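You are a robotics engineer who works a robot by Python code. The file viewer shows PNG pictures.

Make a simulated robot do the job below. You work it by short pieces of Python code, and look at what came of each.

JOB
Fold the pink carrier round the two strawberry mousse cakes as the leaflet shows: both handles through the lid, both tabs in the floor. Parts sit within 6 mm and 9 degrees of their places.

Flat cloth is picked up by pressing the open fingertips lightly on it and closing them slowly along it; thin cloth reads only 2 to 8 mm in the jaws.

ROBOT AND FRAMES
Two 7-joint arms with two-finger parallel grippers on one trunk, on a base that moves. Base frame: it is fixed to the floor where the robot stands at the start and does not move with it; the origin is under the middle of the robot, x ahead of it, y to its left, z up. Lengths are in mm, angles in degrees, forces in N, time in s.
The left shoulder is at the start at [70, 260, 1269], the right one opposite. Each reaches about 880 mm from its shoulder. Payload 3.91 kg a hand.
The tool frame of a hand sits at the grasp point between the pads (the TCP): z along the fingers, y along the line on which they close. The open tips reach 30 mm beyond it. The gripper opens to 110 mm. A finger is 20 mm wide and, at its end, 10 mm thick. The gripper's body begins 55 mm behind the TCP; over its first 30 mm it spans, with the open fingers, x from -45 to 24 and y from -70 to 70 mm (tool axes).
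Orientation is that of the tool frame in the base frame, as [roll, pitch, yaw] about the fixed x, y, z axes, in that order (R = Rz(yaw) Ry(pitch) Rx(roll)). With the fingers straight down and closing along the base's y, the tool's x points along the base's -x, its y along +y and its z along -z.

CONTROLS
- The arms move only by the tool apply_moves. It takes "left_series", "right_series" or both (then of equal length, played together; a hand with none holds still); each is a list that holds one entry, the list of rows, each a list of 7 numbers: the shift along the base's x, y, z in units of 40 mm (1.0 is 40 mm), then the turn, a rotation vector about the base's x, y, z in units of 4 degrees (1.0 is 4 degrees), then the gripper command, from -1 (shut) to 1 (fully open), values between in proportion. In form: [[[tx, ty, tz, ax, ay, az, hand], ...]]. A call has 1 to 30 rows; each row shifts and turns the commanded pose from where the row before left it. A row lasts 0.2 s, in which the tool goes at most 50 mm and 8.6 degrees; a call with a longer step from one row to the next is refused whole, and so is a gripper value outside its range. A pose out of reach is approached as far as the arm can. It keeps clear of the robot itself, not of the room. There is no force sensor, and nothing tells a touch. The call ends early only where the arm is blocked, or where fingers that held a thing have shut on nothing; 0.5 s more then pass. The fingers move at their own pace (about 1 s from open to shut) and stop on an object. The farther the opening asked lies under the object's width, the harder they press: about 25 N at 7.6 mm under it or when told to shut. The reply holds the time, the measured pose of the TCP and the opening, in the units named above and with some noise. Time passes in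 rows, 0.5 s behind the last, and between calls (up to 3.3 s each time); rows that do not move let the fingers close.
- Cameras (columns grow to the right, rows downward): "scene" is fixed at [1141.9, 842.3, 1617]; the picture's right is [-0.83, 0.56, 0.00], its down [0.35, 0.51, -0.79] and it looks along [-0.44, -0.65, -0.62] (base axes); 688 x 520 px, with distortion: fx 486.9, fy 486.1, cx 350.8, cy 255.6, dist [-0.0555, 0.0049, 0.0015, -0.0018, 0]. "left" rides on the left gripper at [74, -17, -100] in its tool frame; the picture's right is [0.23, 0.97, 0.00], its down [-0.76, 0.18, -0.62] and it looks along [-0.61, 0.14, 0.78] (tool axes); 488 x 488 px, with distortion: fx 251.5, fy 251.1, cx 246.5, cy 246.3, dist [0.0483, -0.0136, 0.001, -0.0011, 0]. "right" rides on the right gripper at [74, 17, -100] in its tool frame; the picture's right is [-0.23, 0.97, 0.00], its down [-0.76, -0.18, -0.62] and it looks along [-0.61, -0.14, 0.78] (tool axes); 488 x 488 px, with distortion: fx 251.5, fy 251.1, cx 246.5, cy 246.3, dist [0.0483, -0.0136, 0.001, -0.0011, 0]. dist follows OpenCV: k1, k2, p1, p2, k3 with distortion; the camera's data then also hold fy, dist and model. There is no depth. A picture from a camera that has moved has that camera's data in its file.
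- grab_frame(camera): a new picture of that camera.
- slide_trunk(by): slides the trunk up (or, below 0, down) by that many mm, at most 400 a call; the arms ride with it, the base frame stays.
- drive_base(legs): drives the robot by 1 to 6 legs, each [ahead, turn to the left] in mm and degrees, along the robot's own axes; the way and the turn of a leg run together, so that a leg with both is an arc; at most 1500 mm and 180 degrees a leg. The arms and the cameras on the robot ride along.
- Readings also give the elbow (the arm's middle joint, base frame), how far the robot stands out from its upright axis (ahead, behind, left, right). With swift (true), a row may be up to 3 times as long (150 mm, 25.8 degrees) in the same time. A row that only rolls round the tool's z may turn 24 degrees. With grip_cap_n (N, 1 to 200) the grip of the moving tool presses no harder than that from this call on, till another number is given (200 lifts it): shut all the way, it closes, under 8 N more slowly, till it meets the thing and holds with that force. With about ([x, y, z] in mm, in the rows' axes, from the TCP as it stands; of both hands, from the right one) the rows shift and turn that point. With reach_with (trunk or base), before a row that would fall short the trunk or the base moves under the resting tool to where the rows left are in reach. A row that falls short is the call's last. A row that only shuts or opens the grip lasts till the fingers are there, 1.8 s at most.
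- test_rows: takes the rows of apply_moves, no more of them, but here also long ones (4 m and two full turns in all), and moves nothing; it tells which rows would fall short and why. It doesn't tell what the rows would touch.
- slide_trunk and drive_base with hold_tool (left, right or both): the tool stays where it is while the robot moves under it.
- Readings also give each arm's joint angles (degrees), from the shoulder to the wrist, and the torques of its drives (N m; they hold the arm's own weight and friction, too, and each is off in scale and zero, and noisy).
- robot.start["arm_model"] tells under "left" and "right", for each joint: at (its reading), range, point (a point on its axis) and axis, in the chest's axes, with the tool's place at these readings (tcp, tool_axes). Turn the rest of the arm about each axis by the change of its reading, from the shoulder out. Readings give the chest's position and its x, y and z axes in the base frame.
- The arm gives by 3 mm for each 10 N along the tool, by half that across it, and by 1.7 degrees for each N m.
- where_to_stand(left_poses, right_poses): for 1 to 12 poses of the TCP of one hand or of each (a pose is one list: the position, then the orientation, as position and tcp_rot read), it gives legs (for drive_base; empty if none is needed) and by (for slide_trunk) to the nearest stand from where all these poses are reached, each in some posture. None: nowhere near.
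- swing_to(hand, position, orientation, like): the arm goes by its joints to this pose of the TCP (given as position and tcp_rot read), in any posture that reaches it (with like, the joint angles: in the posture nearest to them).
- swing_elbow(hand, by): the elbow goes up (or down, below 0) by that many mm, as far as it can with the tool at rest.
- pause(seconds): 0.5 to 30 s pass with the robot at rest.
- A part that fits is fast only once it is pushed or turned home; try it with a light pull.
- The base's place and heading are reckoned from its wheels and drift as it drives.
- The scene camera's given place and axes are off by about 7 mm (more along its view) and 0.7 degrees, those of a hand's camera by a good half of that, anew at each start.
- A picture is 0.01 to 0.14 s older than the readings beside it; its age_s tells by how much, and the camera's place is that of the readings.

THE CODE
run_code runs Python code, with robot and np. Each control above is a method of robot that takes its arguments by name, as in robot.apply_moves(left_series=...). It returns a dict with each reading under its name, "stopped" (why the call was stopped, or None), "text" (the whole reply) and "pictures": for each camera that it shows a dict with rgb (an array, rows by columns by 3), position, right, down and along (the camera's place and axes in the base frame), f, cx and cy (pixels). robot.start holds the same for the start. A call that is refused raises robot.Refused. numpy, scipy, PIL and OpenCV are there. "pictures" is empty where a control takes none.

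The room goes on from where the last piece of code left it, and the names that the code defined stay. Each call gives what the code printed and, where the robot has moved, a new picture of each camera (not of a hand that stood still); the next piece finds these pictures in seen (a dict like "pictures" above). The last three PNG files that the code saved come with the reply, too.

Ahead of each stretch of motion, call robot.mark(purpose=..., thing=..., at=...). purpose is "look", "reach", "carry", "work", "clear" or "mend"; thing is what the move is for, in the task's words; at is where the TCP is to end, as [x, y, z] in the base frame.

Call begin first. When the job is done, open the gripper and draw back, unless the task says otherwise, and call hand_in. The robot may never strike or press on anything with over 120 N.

Request:
begin()

```text
The code runs in /workdir/runs/start0.
time_s: 0.0
left_position: [500.0, 199.6, 1088.5]
left_tcp_rot: [-180.0, -0.1, -180.0]
left_finger_gap: 109.8
left_joint angles: [111.6, 28.2, -106.3, 109.0, -78.3, 16.1, 169.7]
left_joint torques: [19.13, -1.57, 9.89, -0.3, -0.14, -0.22, 0.05]
left_elbow: [394.9, 412.8, 1390.5]
right_position: [359.0, -529.3, 1160.8]
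right_tcp_rot: [179.9, 0.0, 180.0]
right_finger_gap: 109.9
right_joint angles: [-6.0, 125.9, 0.7, 117.7, -66.2, 28.2, 125.9]
right_joint torques: [11.05, 16.2, 6.1, -2.82, -0.1, -0.02, -0.06]
right_elbow: [124.1, -568.5, 1488.3]
trunk travel left (down, up): [-779.0, 161.0]
robot x, y, heading: [2.3, -2.0, -0.0]
stands out: [545.0, 284.0, 483.0, 648.0]
chest position: [0.6, -0.2, 1268.5]
chest axes: [[1.0, 0.0, -0.0001], [0.0, 1.0, 0.0001], [0.0001, -0.0001, 1.0]]
at 0 s; pictures: scene, right, left
```

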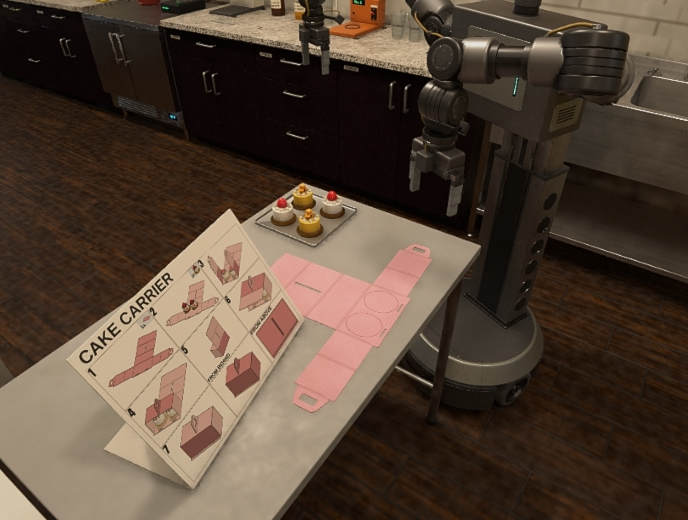

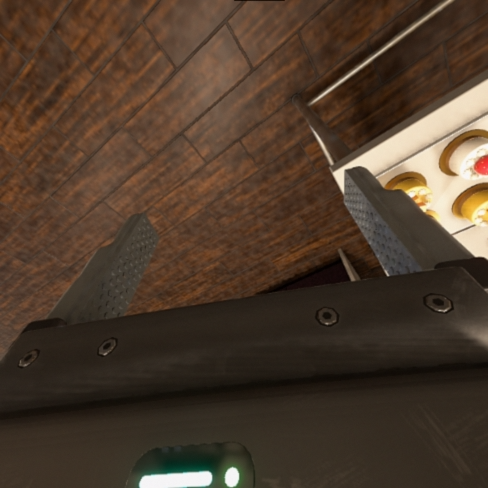

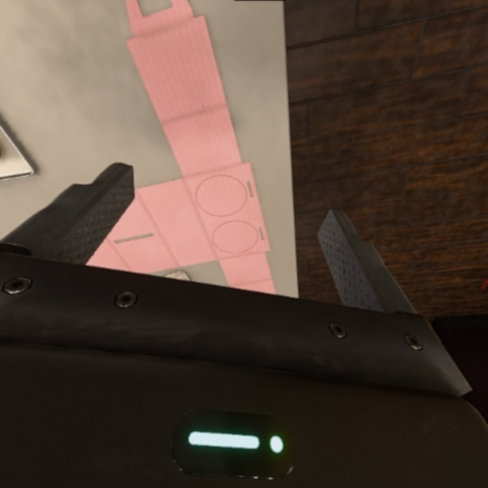

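```python
import cv2, json
from PIL import Image
print(robot.start.keys())
print(robot.start['arm_model'])
P=robot.start['pictures']
for k,v in P.items():
    print(k,{a:b for a,b in v.items() if a!='rgb'})
def crop(pic,x0,y0,x1,y1,s,name):
    rgb=pic['rgb'] if isinstance(pic,dict) else pic
    im=cv2.resize(np.ascontiguousarray(rgb[y0:y1,x0:x1]),None,fx=s,fy=s,interpolation=cv2.INTER_CUBIC)
    Image.fromarray(im).save(name)
crop(P['scene'],50,195,320,500,4,'leaf.png')
crop(P['scene'],240,170,460,430,4,'carrier.png')
```

```text
dict_keys(['stopped', 'text', 'time_s', 'left_position', 'left_tcp_rot', 'left_finger_gap', 'left_joint angles', 'left_joint torques', 'left_elbow', 'right_position', 'right_tcp_rot', 'right_finger_gap', 'right_joint angles', 'right_joint torques', 'right_elbow', 'trunk travel left (down, up)', 'robot x, y, heading', 'stands out', 'chest position', 'chest axes', 'pictures', 'arm_model'])
{'left': {'at': [111.62, 28.21, -106.3, 108.95, -78.35, 16.06, 169.7], 'range': [[-66.0, 170.0], [-23.0, 147.0], [-147.0, 147.0], [2.0, 144.0], [-84.0, 84.0], [-115.0, 115.0], [-172.0, 172.0]], 'point': [[69.8, 188.0, 0.1], [69.8, 260.3, 0.0], [162.8, 314.0, 36.9], [396.1, 413.0, 120.0], [478.9, 197.0, 83.6], [500.0, 200.9, 9.1], [500.0, 200.9, -45.9]], 'axis': [[0.0, -1.0, 0.0001], [-0.3685, 0.0001, 0.9296], [-0.8192, -0.4727, -0.3247], [0.2304, 0.2472, -0.9412], [-0.9454, -0.1724, -0.2767], [-0.1794, 0.9838, -0.0001], [0.0, 0.0001, 1.0]], 'slides': [False, False, False, False, False, False, False], 'tcp': [500.0, 200.9, -180.9], 'tool_axes': [[-1.0, -0.0006, 0.0], [-0.0006, 1.0, -0.0001], [0.0, -0.0001, -1.0]]}, 'right': {'at': [-6.01, 125.92, 0.67, 117.65, -66.23, 28.19, 125.88], 'range': [[-66.0, 170.0], [-23.0, 147.0], [-147.0, 147.0], [2.0, 144.0], [-84.0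, 84.0], [-115.0, 115.0], [-172.0, 172.0]], 'point': [[69.8, -187.6, 0.1], [69.8, -260.0, 0.1], [76.8, -351.9, 66.4], [123.9, -566.2, 218.0], [337.9, -499.7, 150.2], [359.4, -529.4, 81.9], [359.4, -529.4, 26.9]], 'axis': [[0.0, -1.0, 0.0001], [-0.9945, 0.0, 0.1046], [0.0614, -0.8098, 0.5835], [0.0731, 0.5867, 0.8065], [0.5164, -0.7141, 0.4726], [0.8103, 0.586, 0.0], [0.0001, -0.0002, -1.0]], 'slides': [False, False, False, False, False, False, False], 'tcp': [359.4, -529.4, -108.1], 'tool_axes': [[-1.0, 0.0001, -0.0001], [0.0001, 1.0, -0.0002], [0.0001, -0.0002, -1.0]]}}
scene {'position': array([1141.9,  842.3, 1617. ]), 'right': array([-0.8297,  0.5582,  0.    ]), 'down': array([ 0.3452,  0.5131, -0.7858]), 'along': array([-0.4387, -0.652 , -0.6185]), 'f': 486.9, 'cx': 350.8, 'cy': 255.6, 'fy': 486.1, 'dist': array([-0.0555,  0.0049,  0.0015, -0.0018,  0.    ]), 'model': 'radial', 'age_s': 0.111}
right {'position': array([ 285.2, -512.8, 1261.6]), 'right': array([2.275e-01, 9.738e-01, 4.000e-04]), 'down': array([ 0.7621, -0.1783,  0.6225]), 'along': array([ 0.6063, -0.1413, -0.7827]), 'f': 251.5, 'cx': 246.5, 'cy': 246.3, 'fy': 251.1, 'dist': array([ 0.0483, -0.0136,  0.001 , -0.0011,  0.    ]), 'model': 'radial', 'age_s': 0.09}
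left {'position': array([ 427.2,  182.4, 1187.8]), 'right': array([-2.261e-01,  9.741e-01,  7.000e-04]), 'down': array([0.7621, 0.1765, 0.6228]), 'along': array([ 0.6066,  0.1414, -0.7824]), 'f': 251.5, 'cx': 246.5, 'cy': 246.3, 'fy': 251.1, 'dist': array([ 0.0483, -0.0136,  0.001 , -0.0011,  0.    ]), 'model': 'radial', 'age_s': 0.098}
at 0 s; pictures: leaf.png, carrier.png
```

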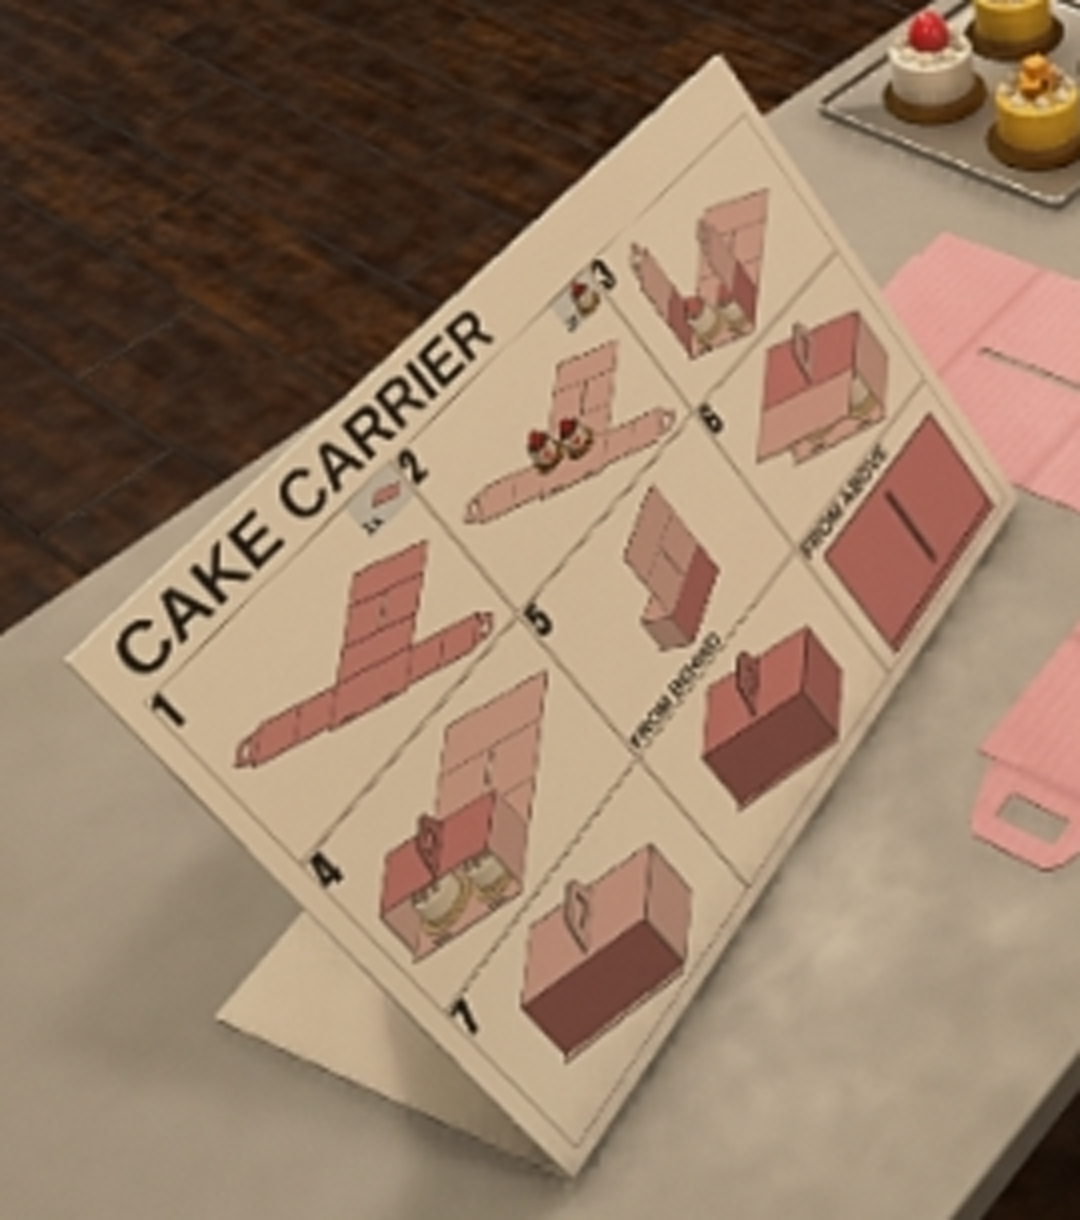

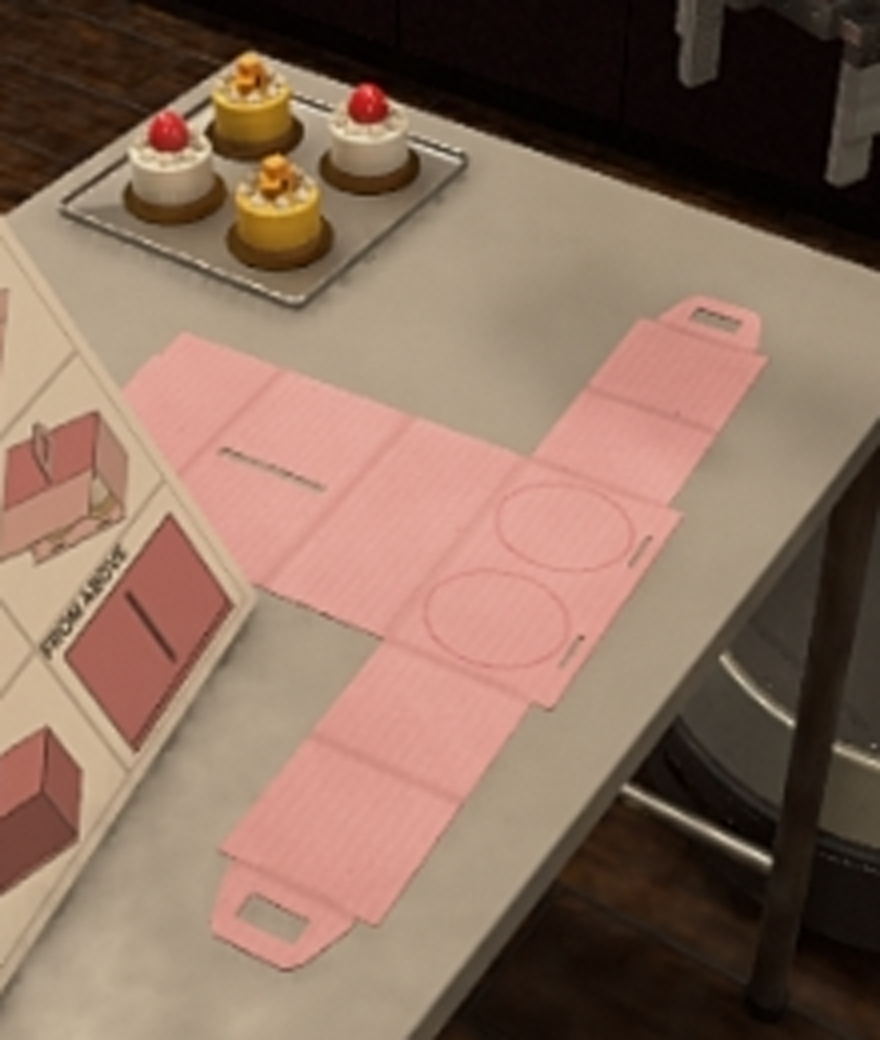

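```python
def avg(cam,n=8):
    acc=None
    for i in range(n):
        r=robot.grab_frame(camera=cam)
        p=r['pictures'][cam]
        acc=p['rgb'].astype(np.float32) if acc is None else acc+p['rgb']
    p=dict(p); p['rgb']=np.clip(acc/n,0,255).astype(np.uint8); p['t']=r.get('time_s')
    return p
def Kof(p): return np.array([[p['f'],0,p['cx']],[0,p.get('fy',p['f']),p['cy']],[0,0,1.]])
def Rof(p):
    M=np.array([p['right'],p['down'],p['along']],float)
    U,_,Vt=np.linalg.svd(M); return U@Vt
def ray(p,uv):
    n=cv2.undistortPoints(np.array([[uv]],float),Kof(p),np.array(p['dist'],float))[0,0]
    d=Rof(p).T@np.array([n[0],n[1],1.]); return d/np.linalg.norm(d)
def onz(p,uv,z):
    d=ray(p,uv); o=np.array(p['position'],float); return o+d*(z-o[2])/d[2]
def proj(p,X):
    X=np.atleast_2d(np.array(X,float)); Xc=(X-np.array(p['position']))@Rof(p).T
    x=Xc[:,0]/Xc[:,2]; y=Xc[:,1]/Xc[:,2]; k1,k2,p1,p2,k3=p['dist']; r2=x*x+y*y
    rad=1+k1*r2+k2*r2*r2+k3*r2**3
    xd=x*rad+2*p1*x*y+p2*(r2+2*x*x); yd=y*rad+p1*(r2+2*y*y)+2*p2*x*y
    out=np.stack([p['f']*xd+p['cx'],p.get('fy',p['f'])*yd+p['cy']],1)
    out[(Xc[:,2]<=0)|(r2>3.5)]=-1e4
    return out
def tri(obs):
    A=np.zeros((3,3));b=np.zeros(3)
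    for p,uv in obs:
        d=ray(p,uv);M=np.eye(3)-np.outer(d,d);A+=M;b+=M@np.array(p['position'])
    X=np.linalg.solve(A,b)
    return X,[float(np.linalg.norm(np.cross(X-p['position'],ray(p,uv)))) for p,uv in obs]
def ortho(p,z,x0,x1,y0,y1,s,name=None,grid=50):
    # image: up = +x, left=+y
    xs=x1-np.arange(int((x1-x0)*s))/s; ys=y1-np.arange(int((y1-y0)*s))/s
    XX,YY=np.meshgrid(xs,ys,indexing='ij')
    uv=proj(p,np.stack([XX.ravel(),YY.ravel(),np.full(XX.size,z)],1)).reshape(*XX.shape,2).astype(np.float32)
    im=cv2.remap(p['rgb'],uv[...,0],uv[...,1],cv2.INTER_CUBIC)
    if grid:
        im=im.copy()
        for x in range(int(np.ceil(x0/grid)*grid),int(x1),grid):
            r=int((x1-x)*s); cv2.line(im,(0,r),(12,r),(0,255,255),1); cv2.putText(im,str(x),(14,r+4),0,0.4,(0,255,255),1)
            for y in range(int(np.ceil(y0/grid)*grid),int(y1),grid):
                c=int((y1-y)*s); cv2.drawMarker(im,(c,r),(0,160,255),cv2.MARKER_CROSS,5,1)
        for y in range(int(np.ceil(y0/grid)*grid),int(y1),grid):
            c=int((y1-y)*s); cv2.putText(im,str(y),(c-10,12),0,0.4,(0,255,255),1)
    if name: Image.fromarray(im).save(name)
    return im
S0=avg('scene',12); L0=avg('left',8); R0=avg('right',4)
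print(S0['t'],L0['t'])
src=np.float32([[50+66/4,195+657/4],[50+722/4,195+55/4],[50+1020/4,195+498/4],[50+574/4,195+1178/4]])-0.375
W,H=1500,1300
M=cv2.getPerspectiveTransform(src,np.float32([[0,0],[W,0],[W,H],[0,H]]))
Image.fromarray(cv2.warpPerspective(S0['rgb'],M,(W,H),flags=cv2.INTER_LANCZOS4)).save('leaf.png')
crop(L0,60,0,320,310,4,'l.png')
```

```text
None None
at 0 s; pictures: leaf.png, l.png
```

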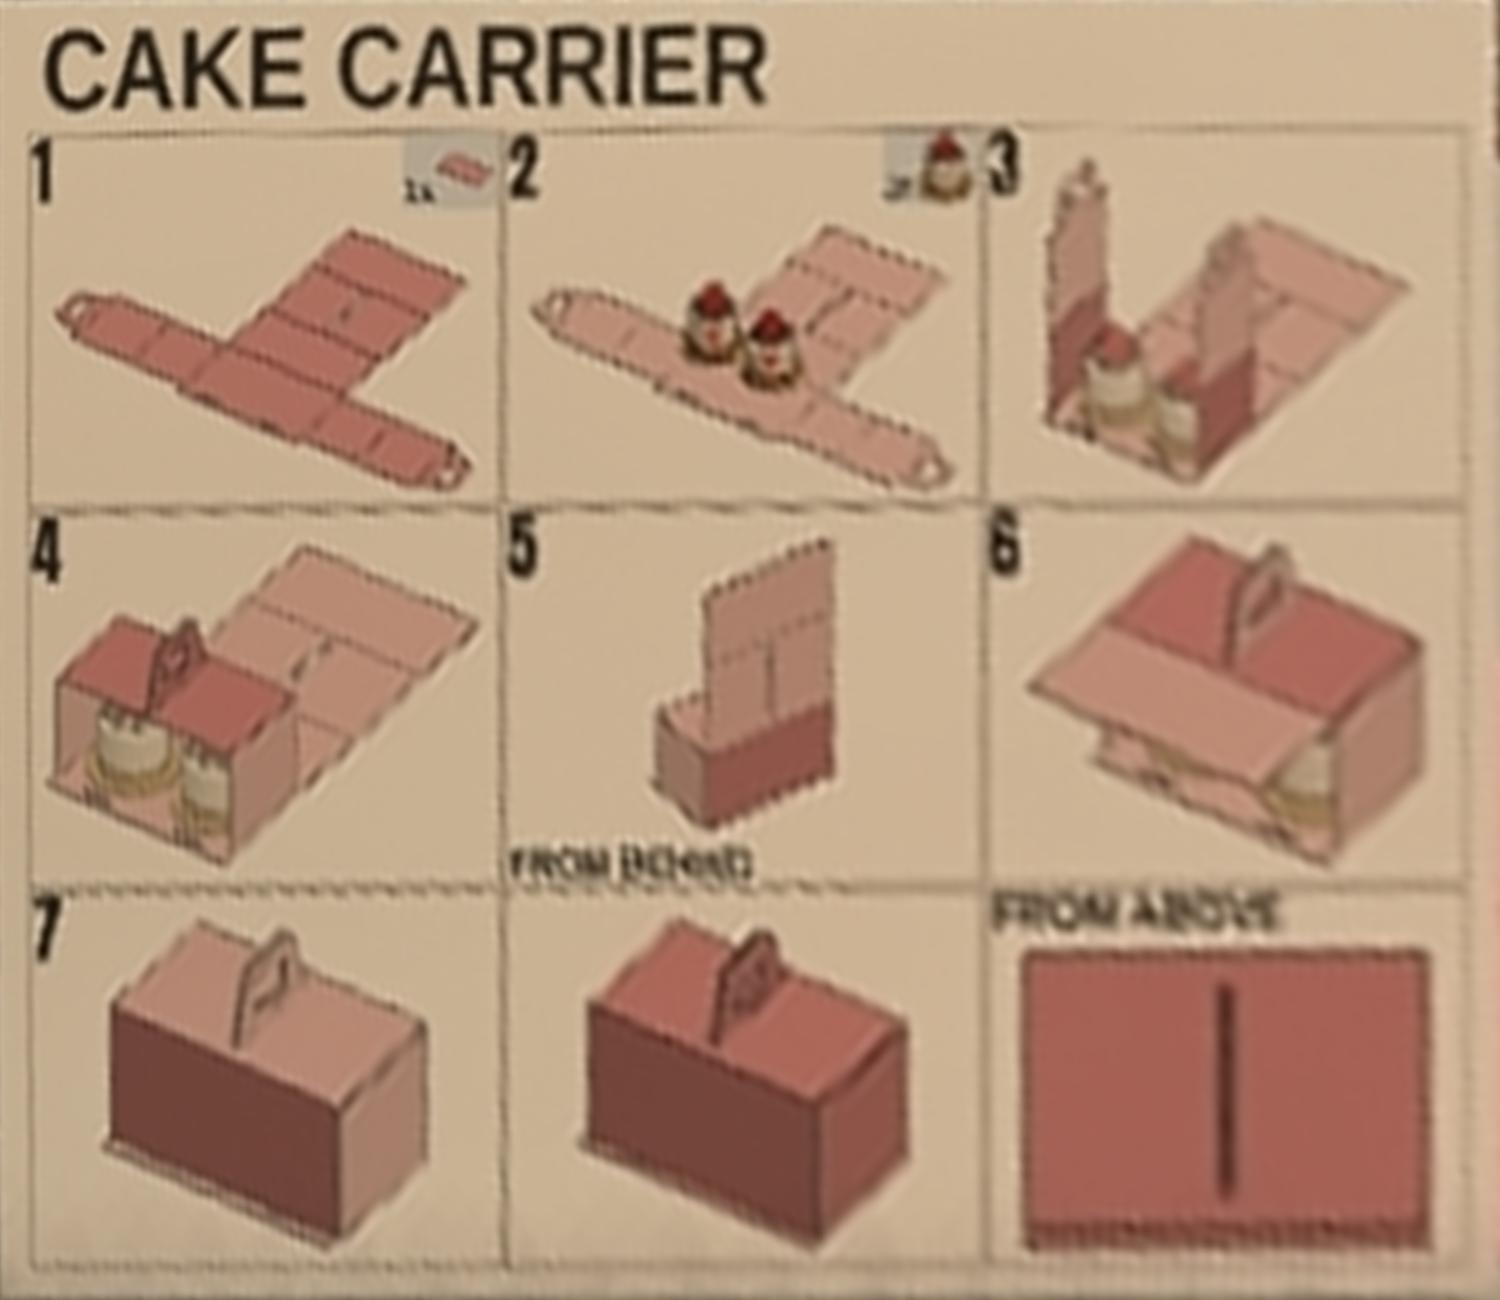

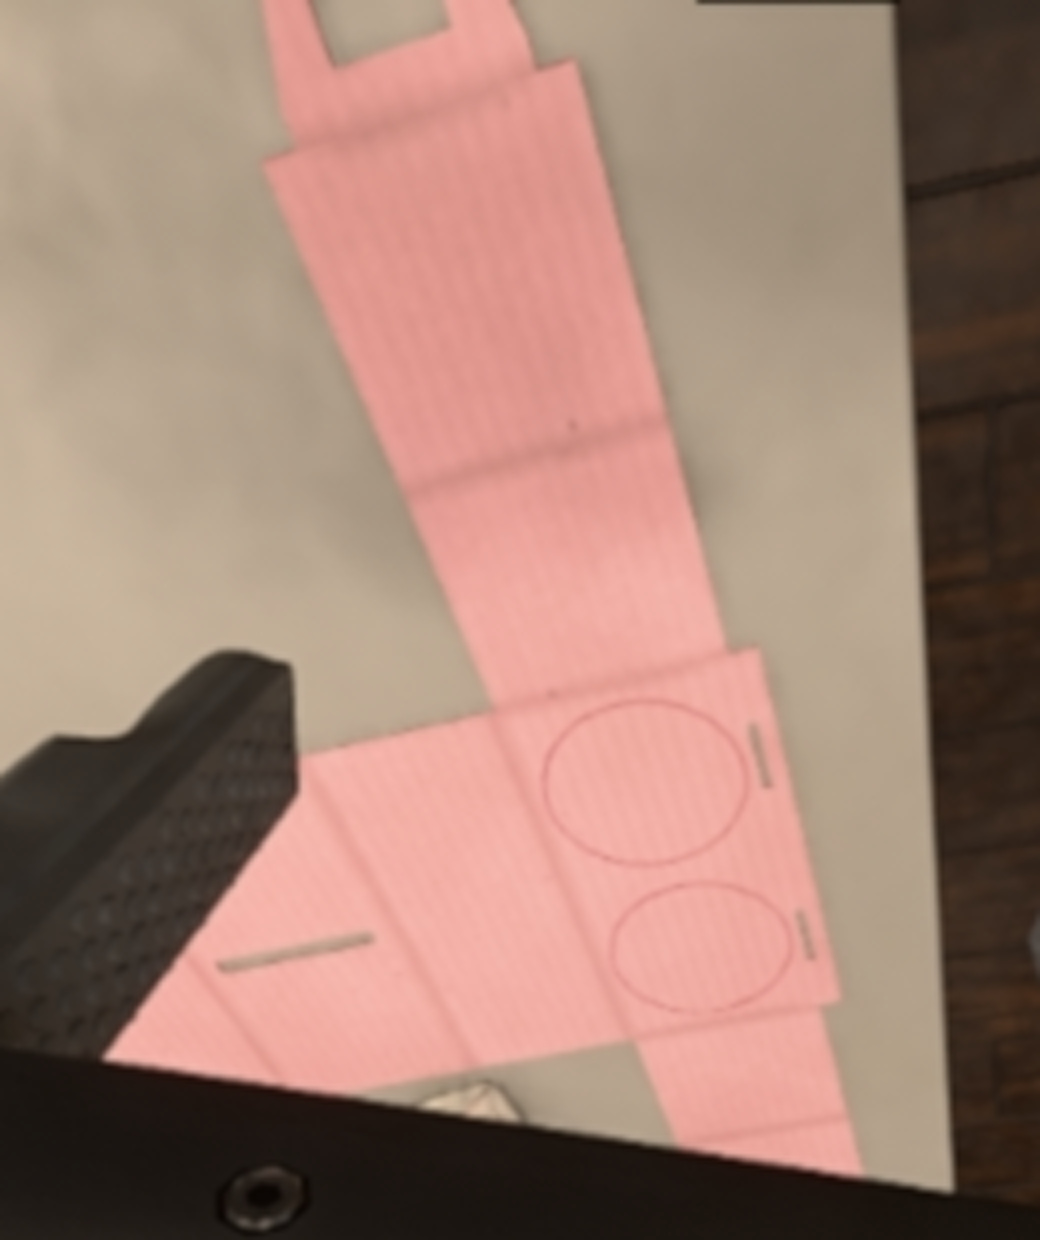

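```python
def cp(x0,y0,s):
    return lambda u,v:(x0+(u+0.5)/s-0.5,y0+(v+0.5)/s-0.5)
cs=cp(240,170,4); cl=cp(60,0,4)
pairs={'floor near-left':((683,513),(757,648)),'floor far-left':((549,710),(839,1000)),'top near L':((769,356),(575,60)),'top near R':((640,319),(264,163)),
'floor near R':((532,456),(496,709)),'floor far R':((385,638),(636,1040)),'slot a':((221,452),(219,968)),'slot b':((324,488),(373,938))}
for k,(a,b) in pairs.items():
    X,e=tri([(S0,cs(*a)),(L0,cl(*b))]); print(k,X.round(1),np.round(e,1))
```

```text
floor near-left [553.6 217.7 823.6] [2.3 2.3]
floor far-left [708.5 294.3 820.3] [2.3 2.3]
top near L [414.9 136.4 827.4] [2.5 2.5]
top near R [456.1  55.1 824. ] [1.6 1.6]
floor near R [598.3 127.4 825. ] [1.9 1.9]
floor far R [753.5 204.1 822.9] [1.1 1.1]
slot a [752.7  14.9 822.1] [1.4 1.4]
slot b [718.5  81.7 824.6] [0.9 0.9]
at 0 s; pictures: none, as the robot has not moved
```

```python
ortho(S0,823,300,1250,-400,600,1.2,'o1.png')
ortho(L0,823,330,950,-200,420,2,'o2.png')
crop(R0,320,80,488,280,5,'r.png')
```

```text
at 0 s; pictures: o1.png, o2.png, r.png
```

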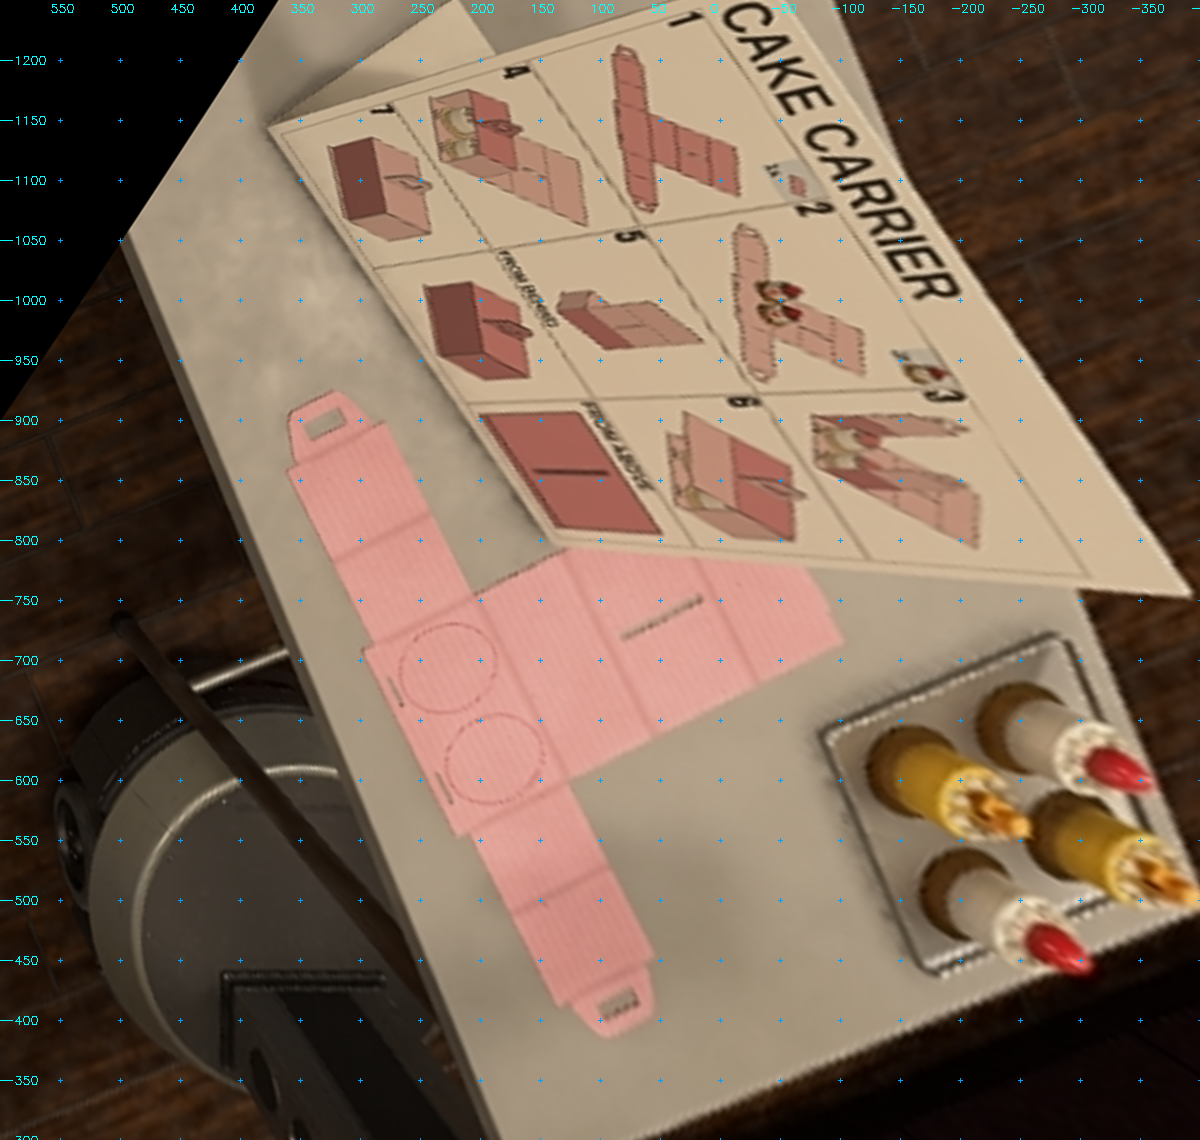

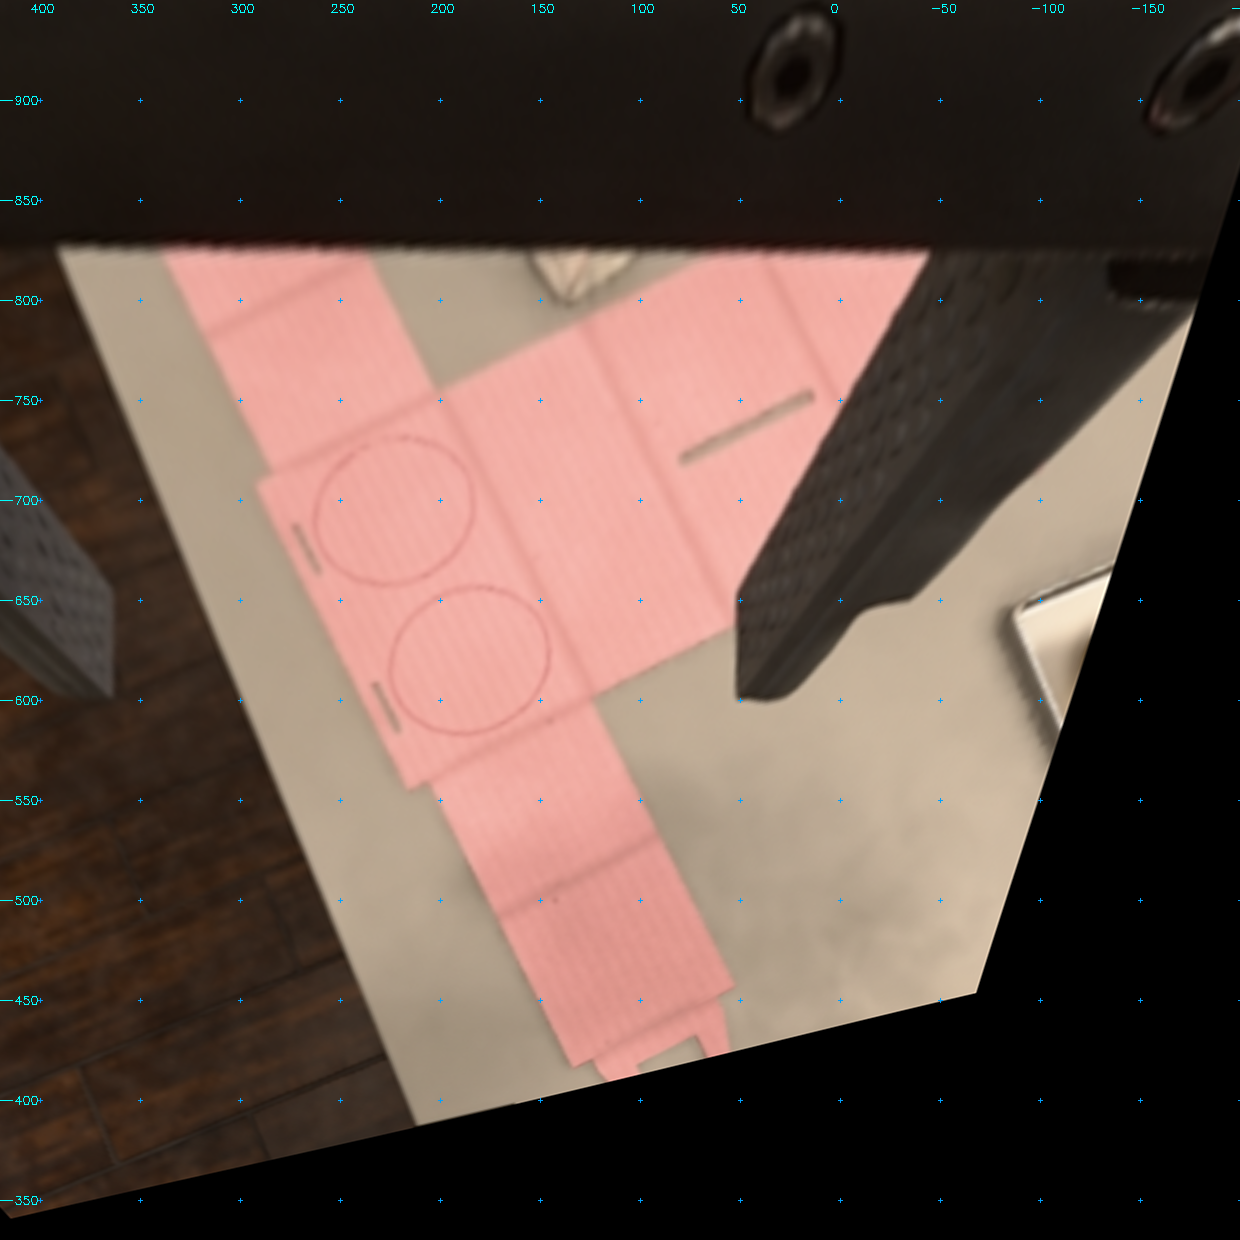

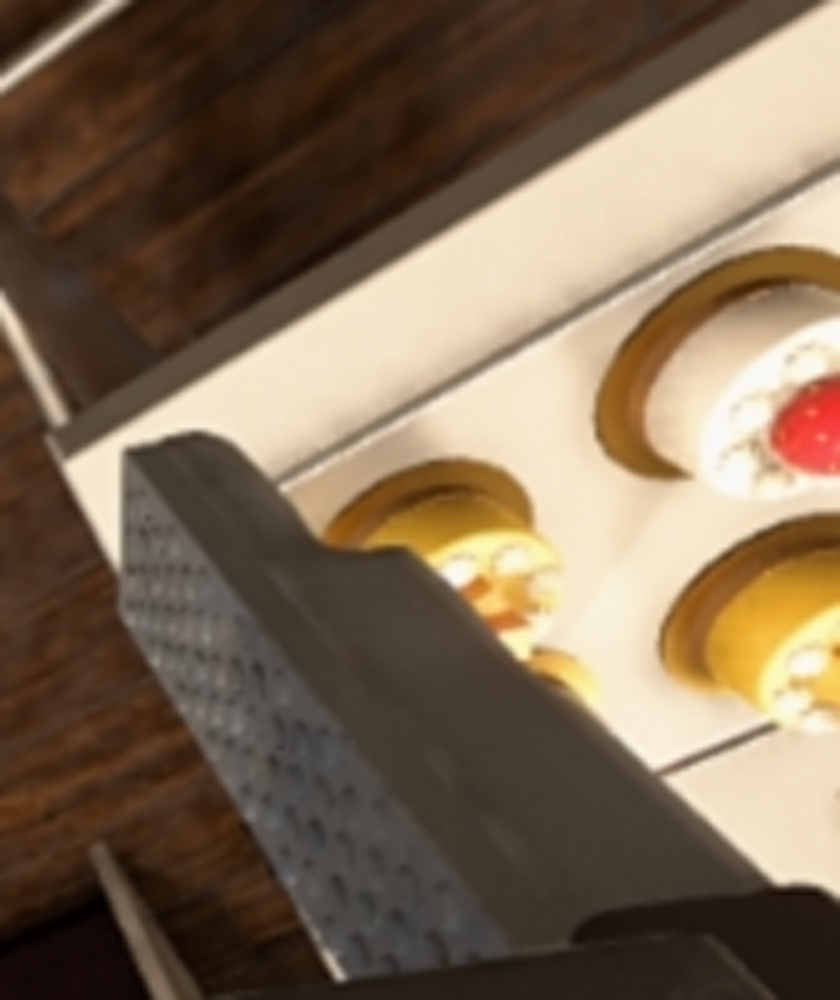

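```python
im=ortho(S0,0,-1300,1300,-1200,1400,0.4,None,grid=200)
def mk(im,x,y,x1,y1,s,c=(255,0,0)): cv2.circle(im,(int((y1-y)*s),int((x1-x)*s)),4,c,-1)
for uv in [(481,244),(302,181),(222,519),(0,390)]:
    X=onz(S0,uv,822); print(uv,X.round(0)); mk(im,X[0],X[1],1300,1400,0.4)
print('leg foot',onz(S0,(433,423),0))
cv2.circle(im,(int(1400*.4),int(1300*.4)),int(284*.4),(0,255,0),1)
cv2.circle(im,(int((1400-607)*.4),int((1300-458)*.4)),int(284*.4),(0,255,0),1)
Image.fromarray(im).save('o1.png')
g=(255*(S0['rgb']/255.)**0.55).astype(np.uint8)
crop(g,340,0,688,520,2.5,'o2.png')
import inspect
print([m for m in dir(robot) if not m.startswith('_')])
```

```text
(481, 244) [253. 160. 822.]
(302, 181) [ 489. -415.  822.]
(222, 519) [1123.  450.  822.]
(0, 390) [1401.  -27.  822.]
leg foot [306.50793592 154.69553545   0.        ]
['Refused', 'start']
at 0 s; pictures: o1.png, o2.png
```

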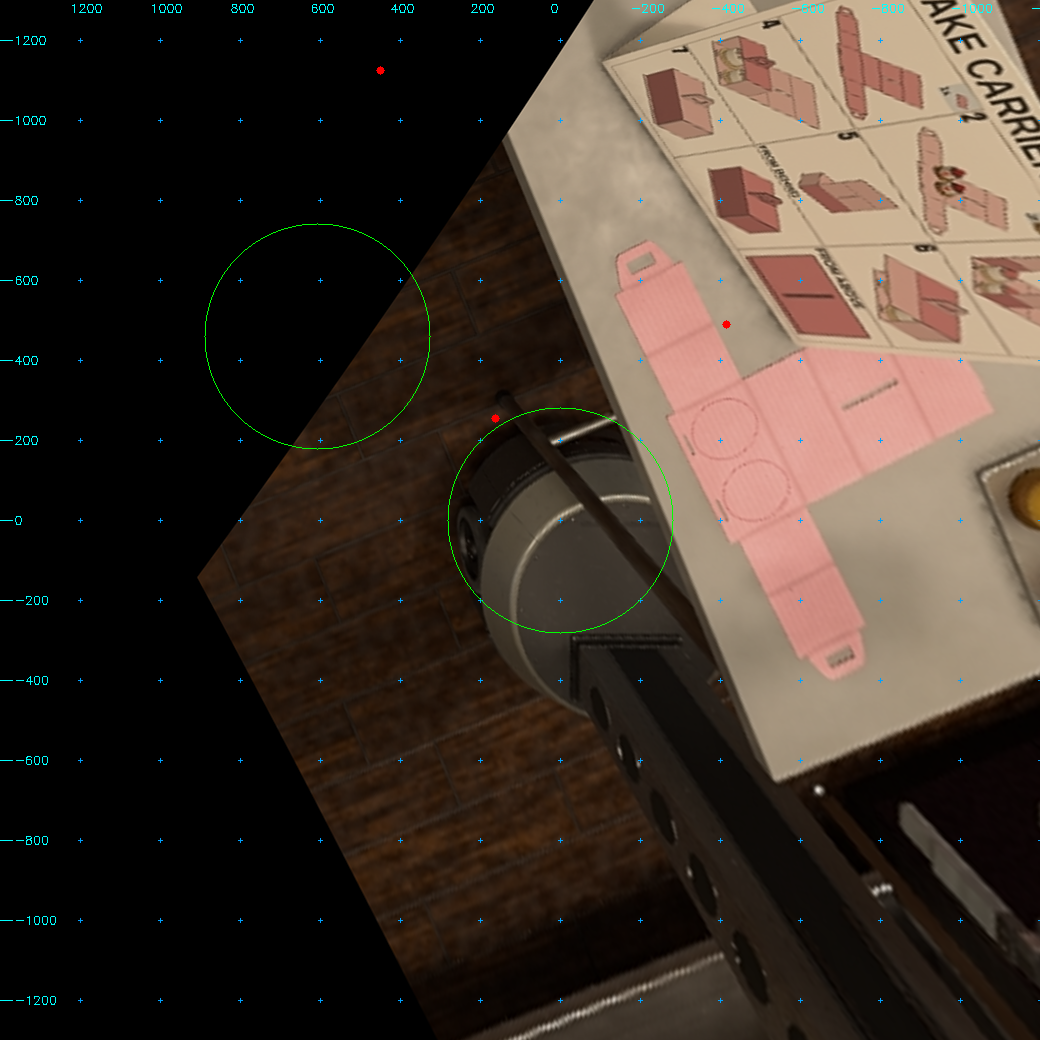

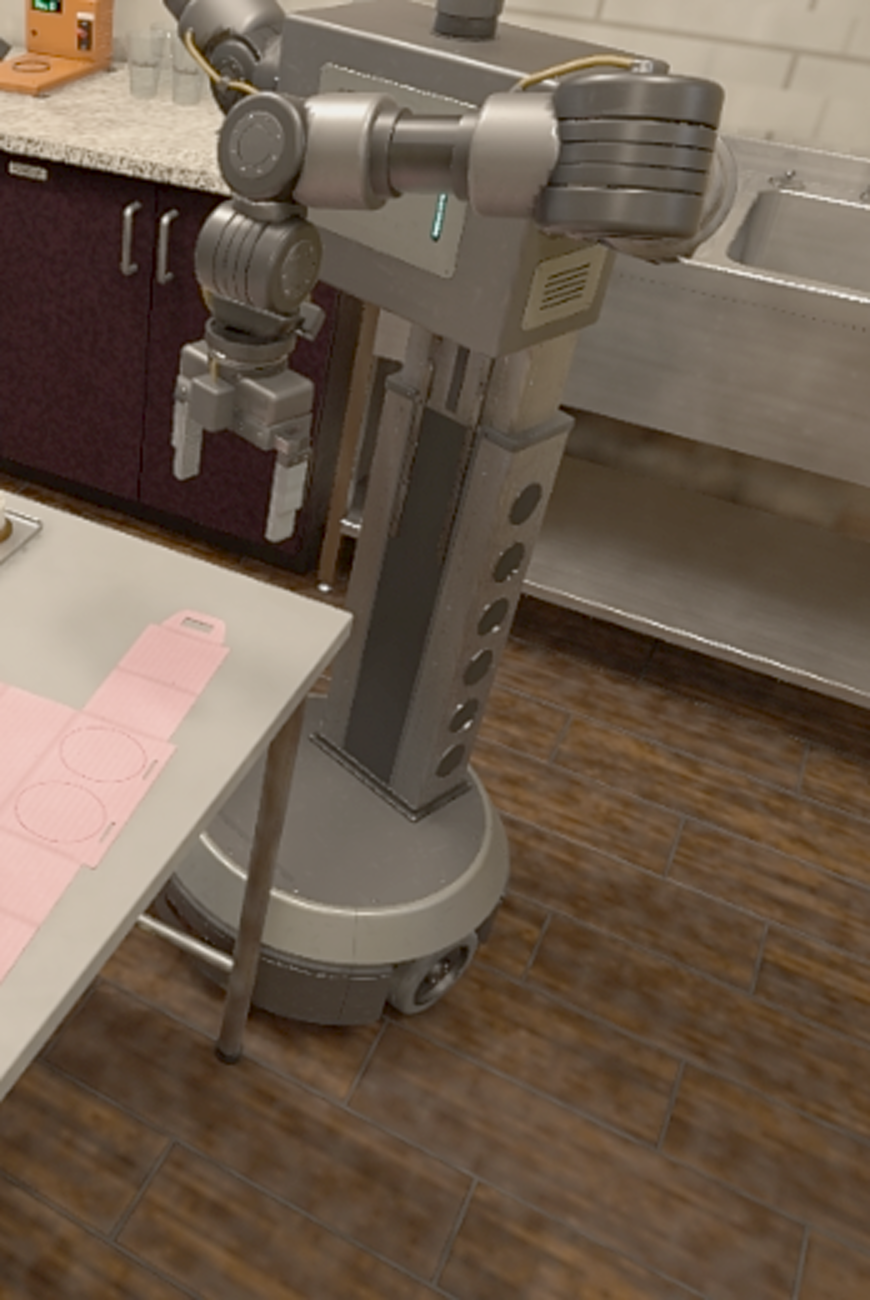

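```python
from scipy.spatial.transform import Rotation as Rot
from scipy.optimize import least_squares
AM=robot.start['arm_model']
def fk(side,q):
    m=AM[side]; R=np.eye(3); t=np.zeros(3); pts=[]
    for i in range(7):
        p=np.array(m['point'][i]); a=np.array(m['axis'][i]); a=a/np.linalg.norm(a)
        pts.append(R@p+t)
        Ri=Rot.from_rotvec(a*np.radians(q[i]-m['at'][i])).as_matrix()
        t=t+R@(p-Ri@p); R=R@Ri
    return R@np.array(m['tcp'])+t, R@np.array(m['tool_axes']).T, np.array(pts)
def ik(side,p,R,q0=None,margin=3):
    m=AM[side]; lo,hi=np.array(m['range']).T
    q0=np.clip(np.array(m['at'] if q0 is None else q0,float),lo+margin+.1,hi-margin-.1)
    def f(q):
        pp,RR,_=fk(side,q)
        return np.r_[pp-p,np.degrees(Rot.from_matrix(RR@R.T).as_rotvec())*4,(q-q0)*0.004]
    s=least_squares(f,q0,bounds=(lo+margin,hi-margin),max_nfev=80)
    return s.x,np.linalg.norm(s.fun[:6])
cr=cp(320,80,5)
print('berry A',tri([(S0,cs(368,104)),(R0,cr(828,422))]))
for n,uv in [('A',(370,165)),('B',(175,194)),('M1',(280,240)),('M2',(255,133))]:
    print(n,onz(S0,cs(*uv),827).round(1))
for uv in [(190,142),(400,215),(470,237),(688,300)]: print('floor',onz(S0,uv,0).round(0))
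# leaflet pose
b0=onz(S0,(50+1020/4-.4,195+498/4-.4),824); b1=onz(S0,(50+574/4-.4,195+1178/4-.4),824)
e=(b1-b0)/np.linalg.norm(b1-b0)
for b,uv in [(b0,src[1]),(b1,src[0])]:
    d=ray(S0,uv);o=S0['position'];t=((b-o)@e)/(d@e);print(b.round(0),(o+t*d).round(0))
d0=ray(S0,src[1]);d1=ray(S0,src[0]);t=np.linalg.lstsq(np.c_[-d0,d1],b1-b0,rcond=None)[0];print((o+t[0]*d0).round(),(o+t[1]*d1).round())
Lg=dict(L0);Lg['rgb']=(255*(L0['rgb']/255.)**0.5).astype(np.uint8)
ortho(Lg,0,-200,2000,-200,2200,0.35,'o1.png',grid=200)
crop(S0,250,175,365,250,10,'o2.png')
```

```text
berry A (array([ 508.11190742, -197.86689498,  881.20324288]), [0.8012525501376908, 0.8012525501377148])
A [ 507.4 -200.2  827. ]
B [ 645.7 -246.8  827. ]
M1 [ 611.6 -153.6  827. ]
M2 [ 556.1 -287.1  827. ]
floor [  231. -2738.     0.]
floor [ -472. -1025.     0.]
floor [-662. -627.    0.]
floor [-1194.   363.     0.]
[796. 141. 824.] [ 881.   17. 1085.]
[1144.  379.  824.] [1229.  254. 1086.]
[ 881.   17. 1085.] [1229.  254. 1086.]
at 0 s; pictures: o1.png, o2.png
```

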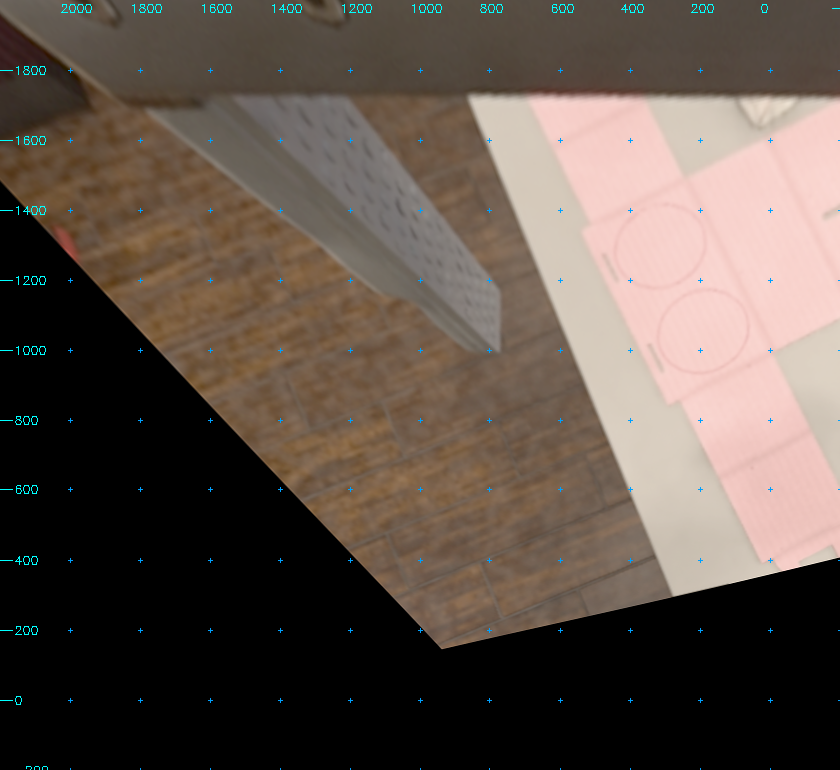

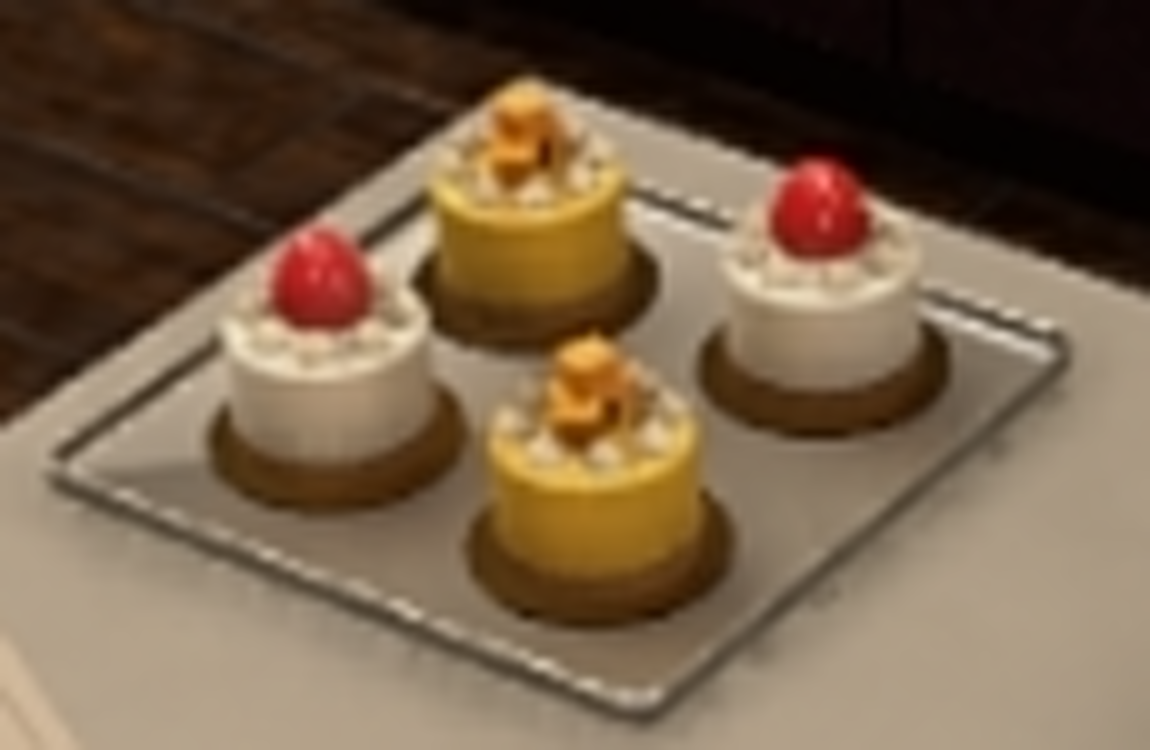

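```python
for i in range(3):
    r=robot.grab_frame(camera='right'); print(r.keys() if i==0 else '',r['pictures']['right']['position'],r['pictures']['right']['along'])
from scipy.spatial.transform import Slerp
from scipy.interpolate import PchipInterpolator
def Rrpy(r): return Rot.from_euler('xyz',r,degrees=True).as_matrix()
def rpy(R): return Rot.from_matrix(R).as_euler('xyz',degrees=True)
def Rax(a,d): a=np.array(a,float); return Rot.from_rotvec(a/np.linalg.norm(a)*np.radians(d)).as_matrix()
def Rdown(xdir): # fingers down, tool x (camera side) at this bearing
    c,s=np.cos(np.radians(xdir)),np.sin(np.radians(xdir)); x=np.array([c,s,0]);z=np.array([0,0,-1.]); return np.c_[x,np.cross(z,x),z]
last=robot.start
CMD={h:[np.array(last[h+'_position'],float),Rrpy(last[h+'_tcp_rot']),110.] for h in('left','right')}
def resync(r):
    for h in CMD: CMD[h][0]=np.array(r[h+'_position'],float); CMD[h][1]=Rrpy(r[h+'_tcp_rot'])
def path(h,wps,n=None,v=32,w=6,ease=True,start=None):
    # smooth path through waypoints (p,R,gap); returns list of poses
    cur=list(start or CMD[h]); W=[cur]
    for wp in wps:
        wp=list(wp)+[None]*(3-len(wp)); W.append([np.array(wp[0],float) if wp[0] is not None else W[-1][0], wp[1] if wp[1] is not None else W[-1][1], wp[2] if wp[2] is not None else W[-1][2]])
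    d=[max(np.linalg.norm(b[0]-a[0])/v,np.degrees(Rot.from_matrix(b[1]@a[1].T).magnitude())/w,1e-2) for a,b in zip(W,W[1:])]
    T=np.r_[0,np.cumsum(d)]
    if n is None: n=max(2,int(np.ceil(T[-1]*(1.15 if ease else 1))))
    s=np.arange(1,n+1)/n
    if ease: s=0.5*s+0.5*(3*s*s-2*s**3)
    t=np.clip(s*T[-1],0,T[-1])
    Pp=PchipInterpolator(T,np.array([x[0] for x in W]))(t); Rs=Slerp(T,Rot.from_matrix([x[1] for x in W]))(t).as_matrix(); G=np.interp(t,T,[x[2] for x in W])
    return [[Pp[i],Rs[i],float(G[i])] for i in range(n)]
def rows(h,poses):
    out=[];p,R,_=CMD[h]
    for q,Q,g in poses:
        out.append([float(x) for x in np.r_[(q-p)/40,np.degrees(Rot.from_matrix(Q@R.T).as_rotvec())/4,np.clip(g/55-1,-1,1)]]);p,R=q,Q
    return out
def show(r):
    print('t',r.get('time_s'),'stopped:',r['stopped'])
    for h in('left','right'):
        print(h,r[h+'_position'],r[h+'_tcp_rot'],'gap',r[h+'_finger_gap'],'err',(np.array(r[h+'_position'])-CMD[h][0]).round(1),'q',r[h+'_joint angles'],'tq',r[h+'_joint torques'])
def pad(left,right):
    D={h:list(x) for h,x in(('left',left),('right',right)) if x}
    n=max(len(x) for x in D.values())
    for x in D.values(): x+= [x[-1]]*(n-len(x))
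    return D,n
def test(left=None,right=None):
    D,n=pad(left,right)
    if n>30:
        idx=np.linspace(0,n-1,30).round().astype(int); D={h:[x[i] for i in idx] for h,x in D.items()}
    print(robot.test_rows(**{h+'_series':[rows(h,x)] for h,x in D.items()})['text'])
def go(left=None,right=None,quiet=False,**kw):
    global last
    D,n=pad(left,right)
    for i in range(0,n,30):
        last=robot.apply_moves(**{h+'_series':[rows(h,x[i:i+30])] for h,x in D.items()},**kw)
        for h,x in D.items(): CMD[h]=list(x[min(i+29,n-1)])
        if last['stopped']: print(last['text']); break
    if not quiet: show(last)
    return last
def mark(p,t,at): robot.mark(purpose=p,thing=t,at=[round(float(x),1) for x in at])
A=np.array([508,-199.,866]);B=np.array([646,-246.,866])
test(left=path('left',[(A+[0,0,90],Rdown(110),80),(A,)]))
test(right=path('right',[(B+[0,0,90],Rdown(270),80),(B,)]))
ch=np.array([0,0,1268.5])
print(ik('left',A-ch,Rdown(110)),ik('right',B-ch,Rdown(270)))
```

```text
dict_keys(['stopped', 'text', 'taken', 'pictures']) [ 285.2 -512.8 1261.6] [ 0.6063 -0.1413 -0.7827]
 [ 285.2 -512.8 1261.6] [ 0.6063 -0.1413 -0.7827]
 [ 285.2 -512.8 1261.6] [ 0.6063 -0.1413 -0.7827]
left hand would fall short: row 10, 11, 12, 13, 14, 17, 19 (row 10: joint 2, 5 at its end (1 is at the shoulder); short by 10.0 mm and 2.0 degrees; no clear posture reaches the last pose from here; it does with the tool turned by [-13.0, -27.0, 0.0] degrees about the base axes; with reach_with the robot looks for a place from which the rows are in reach)
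right hand would fall short: row 10, 11, 12, 13, 14, 15, 16, 17, 18, 19, 20, 21 (row 10: joint 1, 2 at its end (1 is at the shoulder); short by 11.0 mm and 2.0 degrees; another posture of the arm reaches the last pose; with reach_with the robot looks for a place from which the rows are in reach)
(array([ 70.37254146, -20.        , -86.48517039,  50.07126677,
       -74.05149846, -20.36517161,  84.62377036]), np.float64(58.06730118395003)) (array([-63.        , 143.99999998,  27.98351467, 103.50541815,
       -24.04276783,   5.8902878 ,  63.20875698]), np.float64(166.94138305968178))
at 0 s; pictures: scene
```

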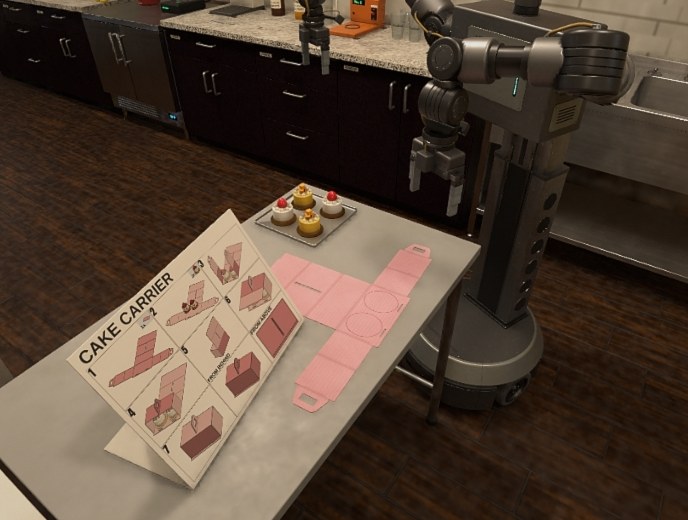

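```python
rng=np.random.default_rng(0)
lo,hi=np.array(AM['right']['range']).T
sol=[]
for i in range(25):
    q,e=ik('right',B+[0,0,110]-ch,Rdown(270),rng.uniform(lo,hi))
    if e<1: 
        q2,e2=ik('right',B-ch,Rdown(270),q)
        sol.append(q); print(q.round(0),(fk('right',q)[2][3]+ch).round(0),'->',q2.round(0),round(e2,1))
```

```text
[  92.   19. -102.   57.  -81.    8.   39.] [ 438. -353. 1274.] -> [  82.   15. -107.   47.  -71.    7.   34.] 0.0
[  92.   19. -102.   57.  -81.    8.   39.] [ 438. -353. 1274.] -> [  82.   15. -107.   47.  -71.    7.   34.] 0.0
[ 99. -20. 121.  63.  68.  20. 136.] [ 433. -156. 1309.] -> [ 87. -17. 124.  53.  60.  18. 138.] 0.0
[107. -15. 144.  70.  47.  31. 121.] [ 431. -178. 1352.] -> [ 93. -13. 144.  60.  42.  27. 123.] 0.0
[ 99. -20. 121.  63.  68.  20. 136.] [ 433. -156. 1309.] -> [ 87. -17. 124.  53.  60.  18. 138.] 0.0
[ 107.   12. -144.   70.  -46.   31.   62.] [ 434. -323. 1354.] -> [  93.   10. -144.   60.  -42.   27.   60.] 0.0
[104. -18. 134.  67.  57.  27. 128.] [ 432. -166. 1334.] -> [ 91. -15. 136.  57.  50.  24. 129.] 0.0
[  92.   19. -102.   57.  -81.    8.   39.] [ 438. -353. 1274.] -> [  82.   15. -107.   47.  -71.    7.   34.] 0.0
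at 0 s; pictures: none, as the robot has not moved
```

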